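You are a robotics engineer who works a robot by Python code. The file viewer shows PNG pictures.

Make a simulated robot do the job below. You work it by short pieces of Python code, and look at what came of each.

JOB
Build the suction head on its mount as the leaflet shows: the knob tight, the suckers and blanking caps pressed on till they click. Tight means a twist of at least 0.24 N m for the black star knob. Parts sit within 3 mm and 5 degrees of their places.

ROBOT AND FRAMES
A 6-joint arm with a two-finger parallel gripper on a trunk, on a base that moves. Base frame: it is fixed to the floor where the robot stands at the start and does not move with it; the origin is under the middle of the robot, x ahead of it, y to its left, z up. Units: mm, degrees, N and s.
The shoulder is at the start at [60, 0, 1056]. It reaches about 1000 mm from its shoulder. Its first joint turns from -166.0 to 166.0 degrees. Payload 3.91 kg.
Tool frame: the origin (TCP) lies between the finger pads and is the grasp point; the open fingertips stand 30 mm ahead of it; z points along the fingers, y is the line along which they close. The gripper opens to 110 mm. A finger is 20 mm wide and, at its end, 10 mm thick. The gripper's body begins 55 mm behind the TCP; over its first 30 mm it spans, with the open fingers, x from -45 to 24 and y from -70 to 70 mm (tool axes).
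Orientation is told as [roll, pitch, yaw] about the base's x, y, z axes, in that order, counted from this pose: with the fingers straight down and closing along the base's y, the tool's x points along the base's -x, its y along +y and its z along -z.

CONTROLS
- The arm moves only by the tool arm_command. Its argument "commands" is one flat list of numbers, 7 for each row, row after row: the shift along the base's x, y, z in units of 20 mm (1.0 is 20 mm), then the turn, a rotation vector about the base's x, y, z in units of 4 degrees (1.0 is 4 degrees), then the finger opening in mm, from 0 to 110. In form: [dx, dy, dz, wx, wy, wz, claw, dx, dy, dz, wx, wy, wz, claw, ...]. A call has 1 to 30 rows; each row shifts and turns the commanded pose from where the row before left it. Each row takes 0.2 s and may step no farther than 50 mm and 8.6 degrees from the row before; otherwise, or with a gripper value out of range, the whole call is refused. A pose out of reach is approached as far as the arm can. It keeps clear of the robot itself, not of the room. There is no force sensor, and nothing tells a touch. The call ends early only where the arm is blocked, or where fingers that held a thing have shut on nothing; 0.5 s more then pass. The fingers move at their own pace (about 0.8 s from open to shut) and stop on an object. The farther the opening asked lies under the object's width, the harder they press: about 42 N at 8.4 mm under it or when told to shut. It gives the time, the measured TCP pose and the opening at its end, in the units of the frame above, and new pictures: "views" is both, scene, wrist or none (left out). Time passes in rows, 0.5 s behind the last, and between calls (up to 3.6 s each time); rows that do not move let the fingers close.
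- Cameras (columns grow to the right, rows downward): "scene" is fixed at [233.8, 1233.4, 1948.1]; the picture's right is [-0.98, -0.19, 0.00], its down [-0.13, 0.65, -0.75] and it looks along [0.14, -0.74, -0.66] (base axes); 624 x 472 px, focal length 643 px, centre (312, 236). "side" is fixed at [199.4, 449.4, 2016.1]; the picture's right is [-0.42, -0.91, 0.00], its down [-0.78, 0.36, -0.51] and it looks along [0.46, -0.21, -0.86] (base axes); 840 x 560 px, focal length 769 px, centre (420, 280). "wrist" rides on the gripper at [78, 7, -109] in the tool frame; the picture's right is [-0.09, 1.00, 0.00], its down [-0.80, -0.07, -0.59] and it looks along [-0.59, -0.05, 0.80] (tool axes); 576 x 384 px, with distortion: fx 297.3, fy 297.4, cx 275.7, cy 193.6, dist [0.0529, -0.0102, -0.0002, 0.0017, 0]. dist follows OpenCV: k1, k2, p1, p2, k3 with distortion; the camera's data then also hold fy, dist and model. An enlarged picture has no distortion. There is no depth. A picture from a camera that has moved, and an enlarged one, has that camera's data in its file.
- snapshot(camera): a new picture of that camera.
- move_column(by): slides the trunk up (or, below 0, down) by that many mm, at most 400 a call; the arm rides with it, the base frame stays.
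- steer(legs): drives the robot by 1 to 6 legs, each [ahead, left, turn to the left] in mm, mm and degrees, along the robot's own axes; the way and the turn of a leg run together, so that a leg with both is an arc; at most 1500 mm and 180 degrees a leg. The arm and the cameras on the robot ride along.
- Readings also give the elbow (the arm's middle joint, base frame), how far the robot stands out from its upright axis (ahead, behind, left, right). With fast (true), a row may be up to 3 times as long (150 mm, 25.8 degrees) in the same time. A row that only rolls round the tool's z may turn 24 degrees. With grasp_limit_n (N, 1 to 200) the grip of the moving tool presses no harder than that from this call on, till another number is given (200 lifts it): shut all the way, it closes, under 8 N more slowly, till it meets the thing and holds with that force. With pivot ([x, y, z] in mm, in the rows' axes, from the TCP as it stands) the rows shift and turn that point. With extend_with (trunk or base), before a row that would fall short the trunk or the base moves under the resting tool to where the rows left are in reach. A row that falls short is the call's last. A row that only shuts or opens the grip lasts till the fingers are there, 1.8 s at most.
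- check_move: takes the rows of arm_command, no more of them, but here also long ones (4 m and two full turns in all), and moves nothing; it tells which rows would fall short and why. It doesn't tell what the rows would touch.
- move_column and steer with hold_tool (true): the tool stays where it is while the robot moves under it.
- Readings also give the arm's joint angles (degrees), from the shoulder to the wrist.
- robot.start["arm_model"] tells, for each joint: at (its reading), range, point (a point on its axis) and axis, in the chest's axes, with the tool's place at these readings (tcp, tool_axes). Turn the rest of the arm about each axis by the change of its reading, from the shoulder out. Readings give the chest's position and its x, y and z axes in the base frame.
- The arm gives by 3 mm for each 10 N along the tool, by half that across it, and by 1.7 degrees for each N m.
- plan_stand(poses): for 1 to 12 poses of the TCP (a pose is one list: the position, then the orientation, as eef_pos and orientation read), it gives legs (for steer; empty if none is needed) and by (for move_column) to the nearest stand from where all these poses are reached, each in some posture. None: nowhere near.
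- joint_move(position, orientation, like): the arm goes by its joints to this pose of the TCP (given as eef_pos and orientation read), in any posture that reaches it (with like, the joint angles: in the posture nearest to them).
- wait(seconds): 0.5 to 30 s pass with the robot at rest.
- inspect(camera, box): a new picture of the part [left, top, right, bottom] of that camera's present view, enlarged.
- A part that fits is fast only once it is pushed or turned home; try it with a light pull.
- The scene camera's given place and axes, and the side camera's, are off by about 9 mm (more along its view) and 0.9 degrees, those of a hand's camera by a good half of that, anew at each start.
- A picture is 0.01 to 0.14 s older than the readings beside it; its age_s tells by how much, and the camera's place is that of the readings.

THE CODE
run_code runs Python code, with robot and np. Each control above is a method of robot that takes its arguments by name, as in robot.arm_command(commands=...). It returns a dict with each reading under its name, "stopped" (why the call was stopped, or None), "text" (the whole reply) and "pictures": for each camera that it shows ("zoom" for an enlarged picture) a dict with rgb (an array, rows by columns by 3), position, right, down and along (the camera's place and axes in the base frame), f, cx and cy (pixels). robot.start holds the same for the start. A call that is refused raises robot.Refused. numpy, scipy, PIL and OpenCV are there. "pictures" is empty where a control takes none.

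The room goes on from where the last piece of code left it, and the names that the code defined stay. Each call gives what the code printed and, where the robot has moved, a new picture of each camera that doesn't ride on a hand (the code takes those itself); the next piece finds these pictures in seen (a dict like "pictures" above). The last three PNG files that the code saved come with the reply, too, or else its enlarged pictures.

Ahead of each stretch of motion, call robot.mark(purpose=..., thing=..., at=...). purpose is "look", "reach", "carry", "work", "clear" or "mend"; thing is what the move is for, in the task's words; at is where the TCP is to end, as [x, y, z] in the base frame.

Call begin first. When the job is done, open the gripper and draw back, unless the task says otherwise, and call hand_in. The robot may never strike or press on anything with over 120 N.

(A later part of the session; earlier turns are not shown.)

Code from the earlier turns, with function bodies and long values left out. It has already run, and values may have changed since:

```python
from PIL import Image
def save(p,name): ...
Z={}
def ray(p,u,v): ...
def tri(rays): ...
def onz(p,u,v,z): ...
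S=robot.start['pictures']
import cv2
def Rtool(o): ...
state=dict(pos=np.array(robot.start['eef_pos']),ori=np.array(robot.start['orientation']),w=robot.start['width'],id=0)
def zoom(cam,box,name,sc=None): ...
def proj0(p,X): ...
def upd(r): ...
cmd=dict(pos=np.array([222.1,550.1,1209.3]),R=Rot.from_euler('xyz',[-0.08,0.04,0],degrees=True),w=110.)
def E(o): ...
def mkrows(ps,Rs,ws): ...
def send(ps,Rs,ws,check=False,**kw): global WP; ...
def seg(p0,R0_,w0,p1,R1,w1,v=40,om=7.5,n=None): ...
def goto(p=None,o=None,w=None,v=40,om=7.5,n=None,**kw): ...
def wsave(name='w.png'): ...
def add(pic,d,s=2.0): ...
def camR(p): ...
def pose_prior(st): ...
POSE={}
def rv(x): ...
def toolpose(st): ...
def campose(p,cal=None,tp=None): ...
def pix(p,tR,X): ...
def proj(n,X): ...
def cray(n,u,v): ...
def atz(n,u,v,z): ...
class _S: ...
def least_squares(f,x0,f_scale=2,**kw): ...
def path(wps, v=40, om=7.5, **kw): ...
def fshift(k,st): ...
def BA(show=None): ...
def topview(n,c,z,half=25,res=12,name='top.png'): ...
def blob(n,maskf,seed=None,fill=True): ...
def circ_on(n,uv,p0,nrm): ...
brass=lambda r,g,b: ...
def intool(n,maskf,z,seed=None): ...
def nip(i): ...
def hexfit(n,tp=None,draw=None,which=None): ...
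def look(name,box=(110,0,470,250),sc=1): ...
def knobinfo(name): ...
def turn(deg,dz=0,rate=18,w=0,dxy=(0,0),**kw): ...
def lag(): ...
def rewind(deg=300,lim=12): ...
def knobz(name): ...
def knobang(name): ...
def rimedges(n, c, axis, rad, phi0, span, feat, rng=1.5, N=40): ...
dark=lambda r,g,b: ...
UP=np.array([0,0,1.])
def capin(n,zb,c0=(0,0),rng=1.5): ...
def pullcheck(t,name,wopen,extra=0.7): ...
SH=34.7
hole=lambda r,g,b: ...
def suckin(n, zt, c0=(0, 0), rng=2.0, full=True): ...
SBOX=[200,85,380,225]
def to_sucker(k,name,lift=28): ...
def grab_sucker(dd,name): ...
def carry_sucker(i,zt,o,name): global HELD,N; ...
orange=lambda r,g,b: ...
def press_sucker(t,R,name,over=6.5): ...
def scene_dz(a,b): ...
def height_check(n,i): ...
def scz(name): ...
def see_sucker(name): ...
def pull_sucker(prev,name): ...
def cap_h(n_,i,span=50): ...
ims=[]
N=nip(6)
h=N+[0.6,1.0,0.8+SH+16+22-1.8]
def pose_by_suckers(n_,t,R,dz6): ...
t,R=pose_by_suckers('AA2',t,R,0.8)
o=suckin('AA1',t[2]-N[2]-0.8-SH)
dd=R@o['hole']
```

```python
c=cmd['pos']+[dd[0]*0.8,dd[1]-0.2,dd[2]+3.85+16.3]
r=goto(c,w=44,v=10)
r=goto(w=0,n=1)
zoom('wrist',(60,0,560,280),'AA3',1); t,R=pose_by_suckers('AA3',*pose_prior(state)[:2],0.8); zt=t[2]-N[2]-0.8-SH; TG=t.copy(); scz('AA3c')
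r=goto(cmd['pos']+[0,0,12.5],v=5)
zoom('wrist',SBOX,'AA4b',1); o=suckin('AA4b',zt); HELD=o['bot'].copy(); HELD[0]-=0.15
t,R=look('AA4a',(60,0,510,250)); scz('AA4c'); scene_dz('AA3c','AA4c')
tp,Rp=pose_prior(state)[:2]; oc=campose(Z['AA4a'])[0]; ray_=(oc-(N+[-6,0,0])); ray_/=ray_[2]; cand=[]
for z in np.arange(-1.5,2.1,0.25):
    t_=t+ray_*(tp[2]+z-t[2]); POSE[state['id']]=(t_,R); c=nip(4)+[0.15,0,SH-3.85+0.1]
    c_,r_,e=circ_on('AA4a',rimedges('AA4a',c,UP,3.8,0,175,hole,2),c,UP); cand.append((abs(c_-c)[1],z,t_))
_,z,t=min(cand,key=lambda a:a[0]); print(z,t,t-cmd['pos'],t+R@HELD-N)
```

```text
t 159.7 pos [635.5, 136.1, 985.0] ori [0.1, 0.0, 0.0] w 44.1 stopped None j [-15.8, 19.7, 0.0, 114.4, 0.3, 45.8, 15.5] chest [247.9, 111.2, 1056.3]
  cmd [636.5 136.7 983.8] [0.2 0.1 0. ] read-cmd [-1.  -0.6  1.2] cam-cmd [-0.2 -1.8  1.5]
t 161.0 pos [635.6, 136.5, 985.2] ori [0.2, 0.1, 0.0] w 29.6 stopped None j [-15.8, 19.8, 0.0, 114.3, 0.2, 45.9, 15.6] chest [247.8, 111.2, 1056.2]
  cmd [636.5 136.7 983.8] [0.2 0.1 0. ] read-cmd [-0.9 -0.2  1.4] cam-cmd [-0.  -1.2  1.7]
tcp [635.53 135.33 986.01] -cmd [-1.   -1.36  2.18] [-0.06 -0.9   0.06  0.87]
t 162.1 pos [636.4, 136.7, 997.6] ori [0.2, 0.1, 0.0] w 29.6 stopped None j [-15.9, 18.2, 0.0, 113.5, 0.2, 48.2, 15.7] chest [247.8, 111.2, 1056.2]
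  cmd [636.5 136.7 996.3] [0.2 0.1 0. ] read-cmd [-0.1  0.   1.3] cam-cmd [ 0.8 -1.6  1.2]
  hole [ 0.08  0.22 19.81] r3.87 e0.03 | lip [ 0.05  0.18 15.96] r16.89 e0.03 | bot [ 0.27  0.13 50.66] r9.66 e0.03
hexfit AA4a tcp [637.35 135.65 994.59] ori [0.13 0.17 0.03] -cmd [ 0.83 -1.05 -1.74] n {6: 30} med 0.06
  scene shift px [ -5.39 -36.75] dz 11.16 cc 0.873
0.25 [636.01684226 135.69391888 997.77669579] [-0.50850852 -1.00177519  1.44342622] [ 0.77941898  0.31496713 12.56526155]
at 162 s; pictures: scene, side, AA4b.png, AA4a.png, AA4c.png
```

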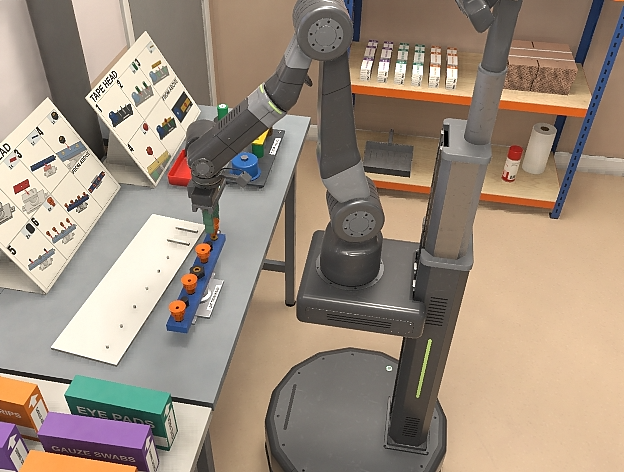

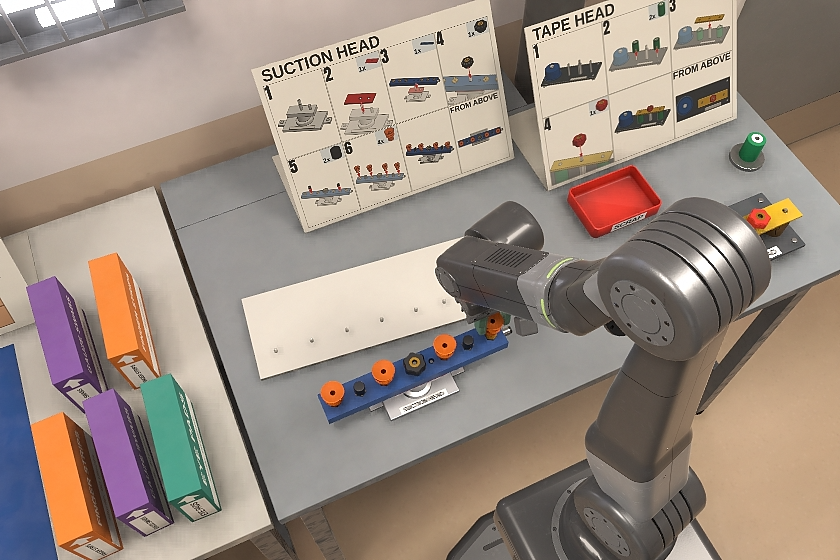

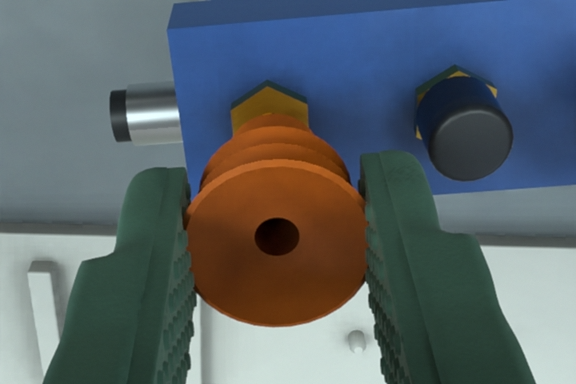

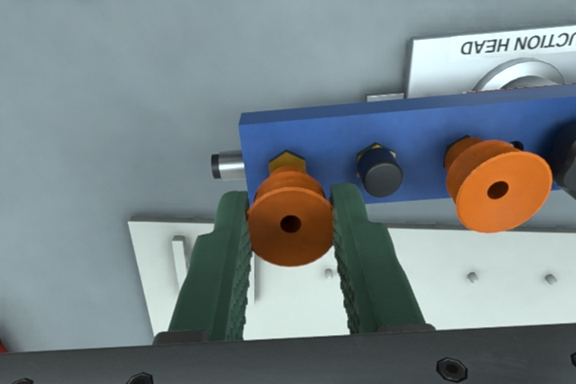

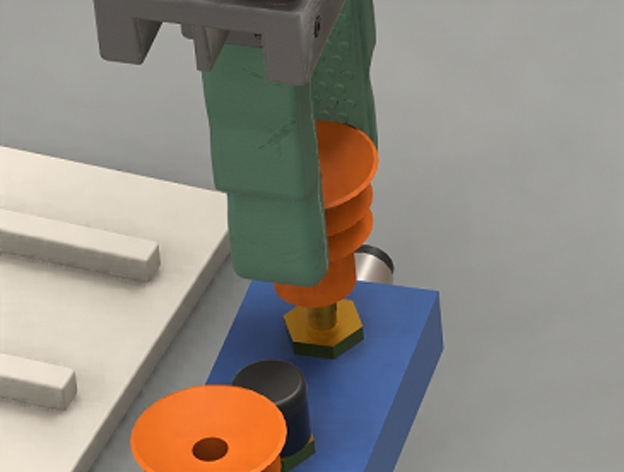

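```python
def rim(n_,i): return float(np.median([np.linalg.norm(atz(n_,u,v,nip(i)[2])-nip(i)) for u,v in rimedges(n_,nip(i),UP,9.4,40,15,orange,1.5)]).round(2))
d=t+R@HELD-N; p0=cmd['pos']-[d[0]*.9,d[1]*.7,0]; ZN=p0[2]-d[2]
robot.mark(purpose='mend',thing='sucker',at=(N+[0,0,HELD[2]]).tolist())
r=path([(p0+[0,0,-2],cmd['R'],0,3),(p0+[0,0,-d[2]-6.8],cmd['R'],0,4)])
see_sucker('AA5'); a=rim('AA5c',6); print('rim (home was 9.88, loose 9.04)',a,'neutral',ZN)
if a>9.7:
    r=goto([cmd['pos'][0],cmd['pos'][1],ZN+0.6],n=3)
    see_sucker('AA6'); print('rim under light pull',rim('AA6c',6)); scene_dz('AA5c','AA6c')
```

```text
t 163.5 pos [635.1, 134.7, 985.7] ori [0.1, 0.1, 0.1] w 29.6 stopped None j [-15.9, 20.1, 0.0, 114.3, 0.2, 45.6, 15.7] chest [247.9, 109.6, 1056.4]
  cmd [635.8 136.5 977. ] [0.2 0.1 0. ] read-cmd [-0.7 -1.8  8.7] cam-cmd [ 0.4 -1.3  7.3]
  hole [ 0.05  0.2  19.81] r3.87 e0.03 | lip [ 0.03  0.16 15.96] r16.84 e0.02 | bot [ 0.35  0.12 50.66] r9.91 e0.02
bottom-seat by readings [ 0.31 -0.44 -0.3 ]
rim (home was 9.88, loose 9.04) 9.9 neutral 983.7680080121145
t 164.4 pos [635.1, 134.7, 985.7] ori [0.1, 0.1, 0.1] w 29.6 stopped None j [-15.9, 19.7, 0.0, 114.5, 0.2, 45.7, 15.7] chest [249.2, 109.3, 1055.8]
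  cmd [635.8 136.5 984.4] [0.2 0.1 0. ] read-cmd [-0.7 -1.8  1.3] cam-cmd [ 0.3 -1.3 -0.1]
  hole [ 0.06  0.22 19.81] r3.87 e0.03 | lip [ 0.06  0.18 15.96] r16.92 e0.02 | bot [ 0.38  0.16 50.66] r9.89 e0.03
bottom-seat by readings [ 0.29 -0.44 -0.29]
rim under light pull 9.85
  scene shift px [ 0.   -0.11] dz 0.03 cc 1.0
at 164 s; pictures: scene, side, AA5c.png, AA6b.png, AA6c.png
```

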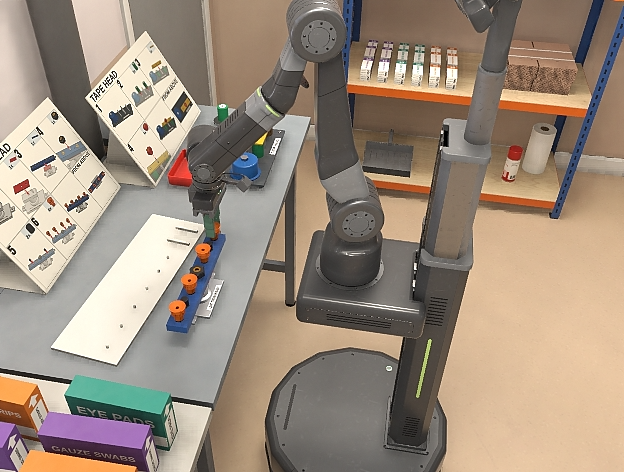

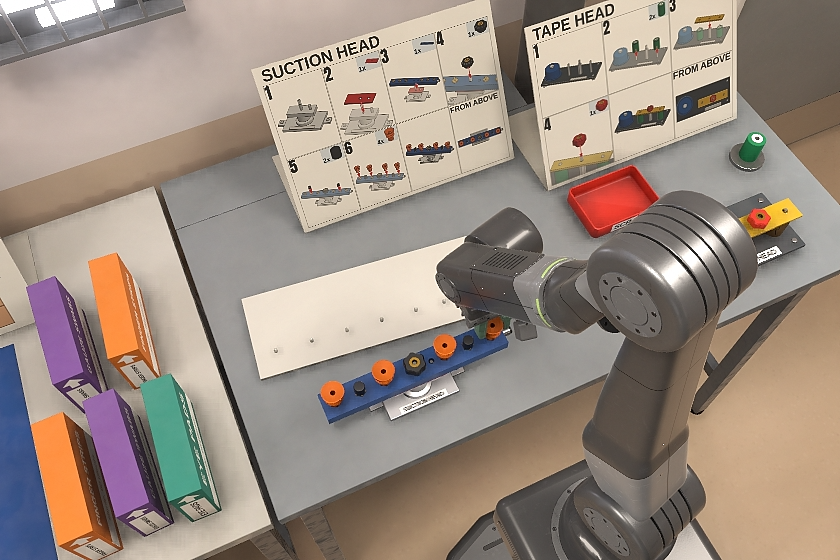

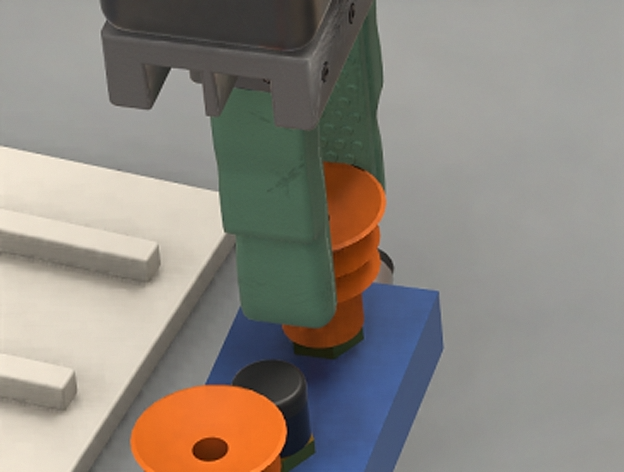

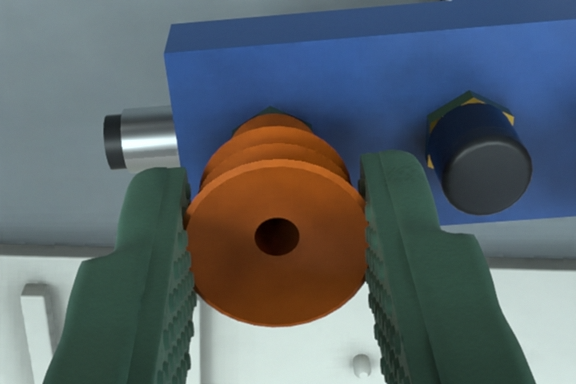

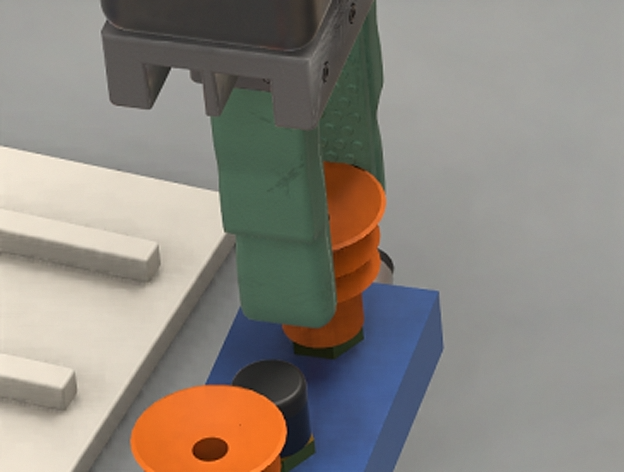

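```python
robot.mark(purpose='clear',thing='suction head',at=[625,70,1110])
r=goto(w=46,n=1); scz('AA7'); a=rim('AA7',6); print('rim after release',a)
if a>9.7:
    p0=cmd['pos'].copy()
    r=path([(p0+[0,0,30],cmd['R'],46,20),([625,70,1110],cmd['R'],110)])
    ims=[]
    for i in (1,3,4,6):
        u,v=pix(dict(S['scene'],sc=1),campose(dict(cam='scene')),nip(i)+[0,0,14]); n_='Zt%d'%i; zoom('scene',[u-20,v-15,u+20,v+15],n_); height_check(n_,i); print('  rim',rim(n_,i))
        q=proj(n_,nip(i)).astype(int); ims.append(cv2.resize(Z[n_]['rgb'][q[1]-60:q[1]+90,q[0]-85:q[0]+85].astype('uint8'),None,fx=2,fy=2,interpolation=cv2.INTER_CUBIC))
    for i in (2,5):
        u,v=pix(dict(S['side'],sc=1),campose(dict(cam='side')),nip(i)+[0,0,6]); zoom('side',[u-30,v-20,u+30,v+20],'Zd%d'%i)
        print('cap',i,'shift px',np.round(cv2.phaseCorrelate(*[Z[k+str(i)]['rgb'][160:390,325:510,2].astype('f4') for k in('Zc','Zd')])[0],2))
    zoom('side',[380,340,450,387],'Z4'); print('knob picture change',np.abs(Z['Z4']['rgb'][130:440,270:560].astype(float)-Z['Z3']['rgb'][130:440,270:560]).mean())
    Image.open('AA7.png').copy().save('AA7f.png')
    Image.fromarray(np.hstack(ims)).save('top.png'); zoom('side',[305,300,525,440],'Z5')
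```

```text
t 165.4 pos [635.3, 136.0, 986.3] ori [0.1, 0.1, 0.1] w 45.9 stopped None j [-15.9, 19.6, 0.0, 114.4, 0.2, 46.0, 15.7] chest [248.8, 109.3, 1056.2]
  cmd [635.8 136.5 984.4] [0.2 0.1 0. ] read-cmd [-0.5 -0.5  1.9] cam-cmd [-0.3 -1.8  2.7]
rim after release 9.85
t 167.1 pos [622.2, 68.7, 1111.3] ori [0.2, 0.0, 0.1] w 110.1 stopped None j [-4.4, 5.3, 0.0, 105.0, 0.2, 69.6, 4.3] chest [248.1, 109.1, 1056.6]
  cmd [ 625.   70. 1110.] [0.2 0.1 0. ] read-cmd [-2.8 -1.3  1.3] cam-cmd [-1.6 -1.3  0.8]
sucker 1 Zt1 off its seat [0.28 0.13 0.39] 3.86 0.02
  rim 9.25
sucker 3 Zt3 off its seat [0.22 0.1  0.26] 3.85 0.03
  rim 9.4
sucker 4 Zt4 off its seat [0.14 0.05 0.14] 3.84 0.03
  rim 9.52
sucker 6 Zt6 off its seat [0.08 0.03 0.04] 3.82 0.03
  rim 9.67
cap 2 shift px [0.01 0.02]
cap 5 shift px [0.   0.02]
knob picture change 0.9132035595105673
at 167 s; pictures: scene, side, AA7f.png, top.png, Z5.png
```

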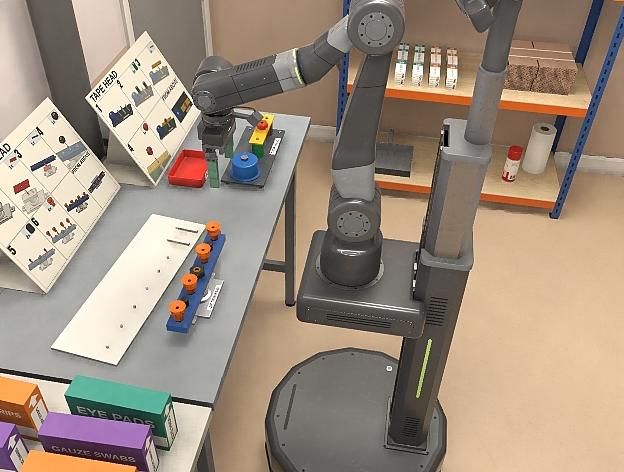

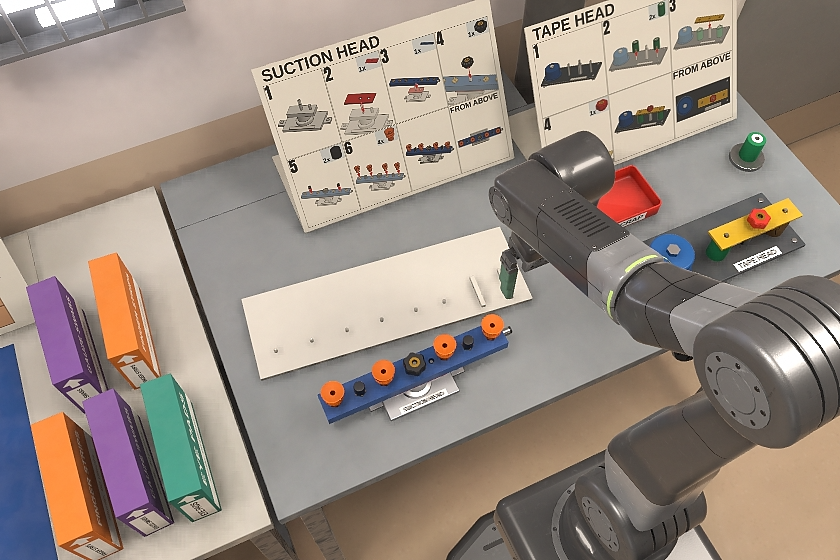

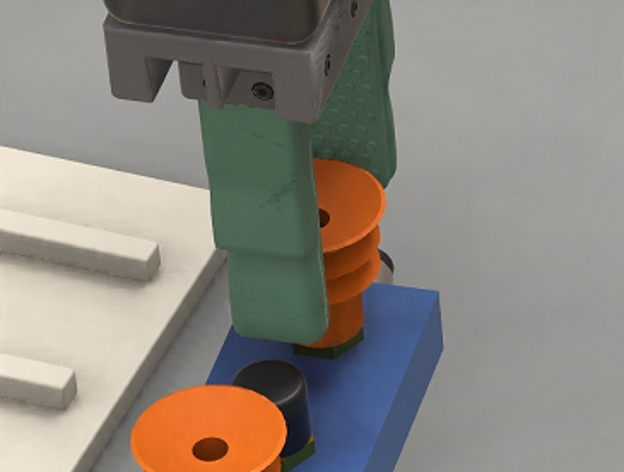

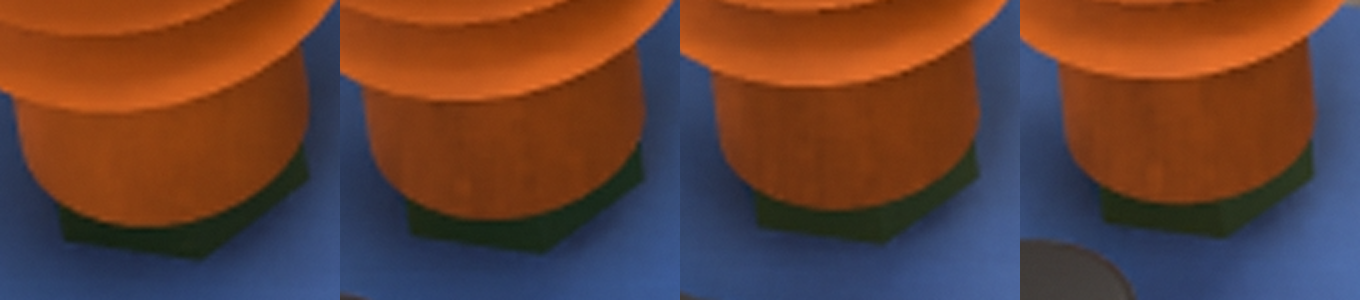

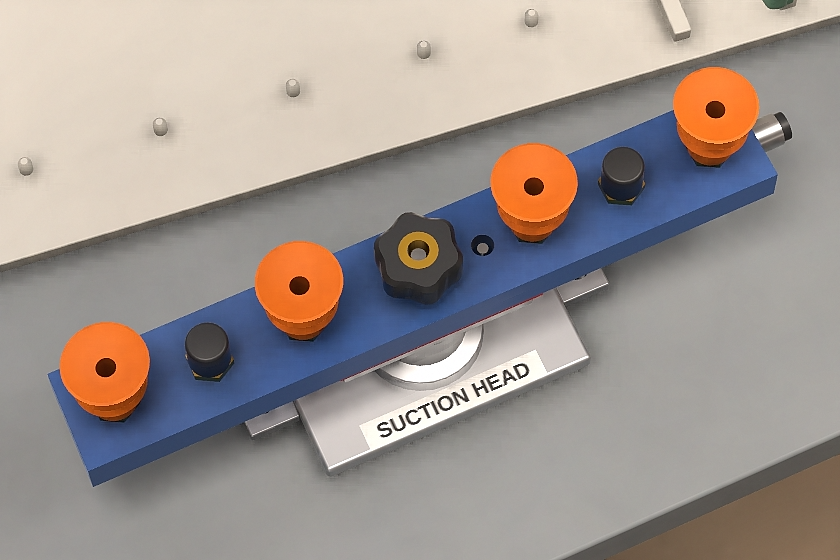

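Request:
hand_in()

```text
Handed in.
```

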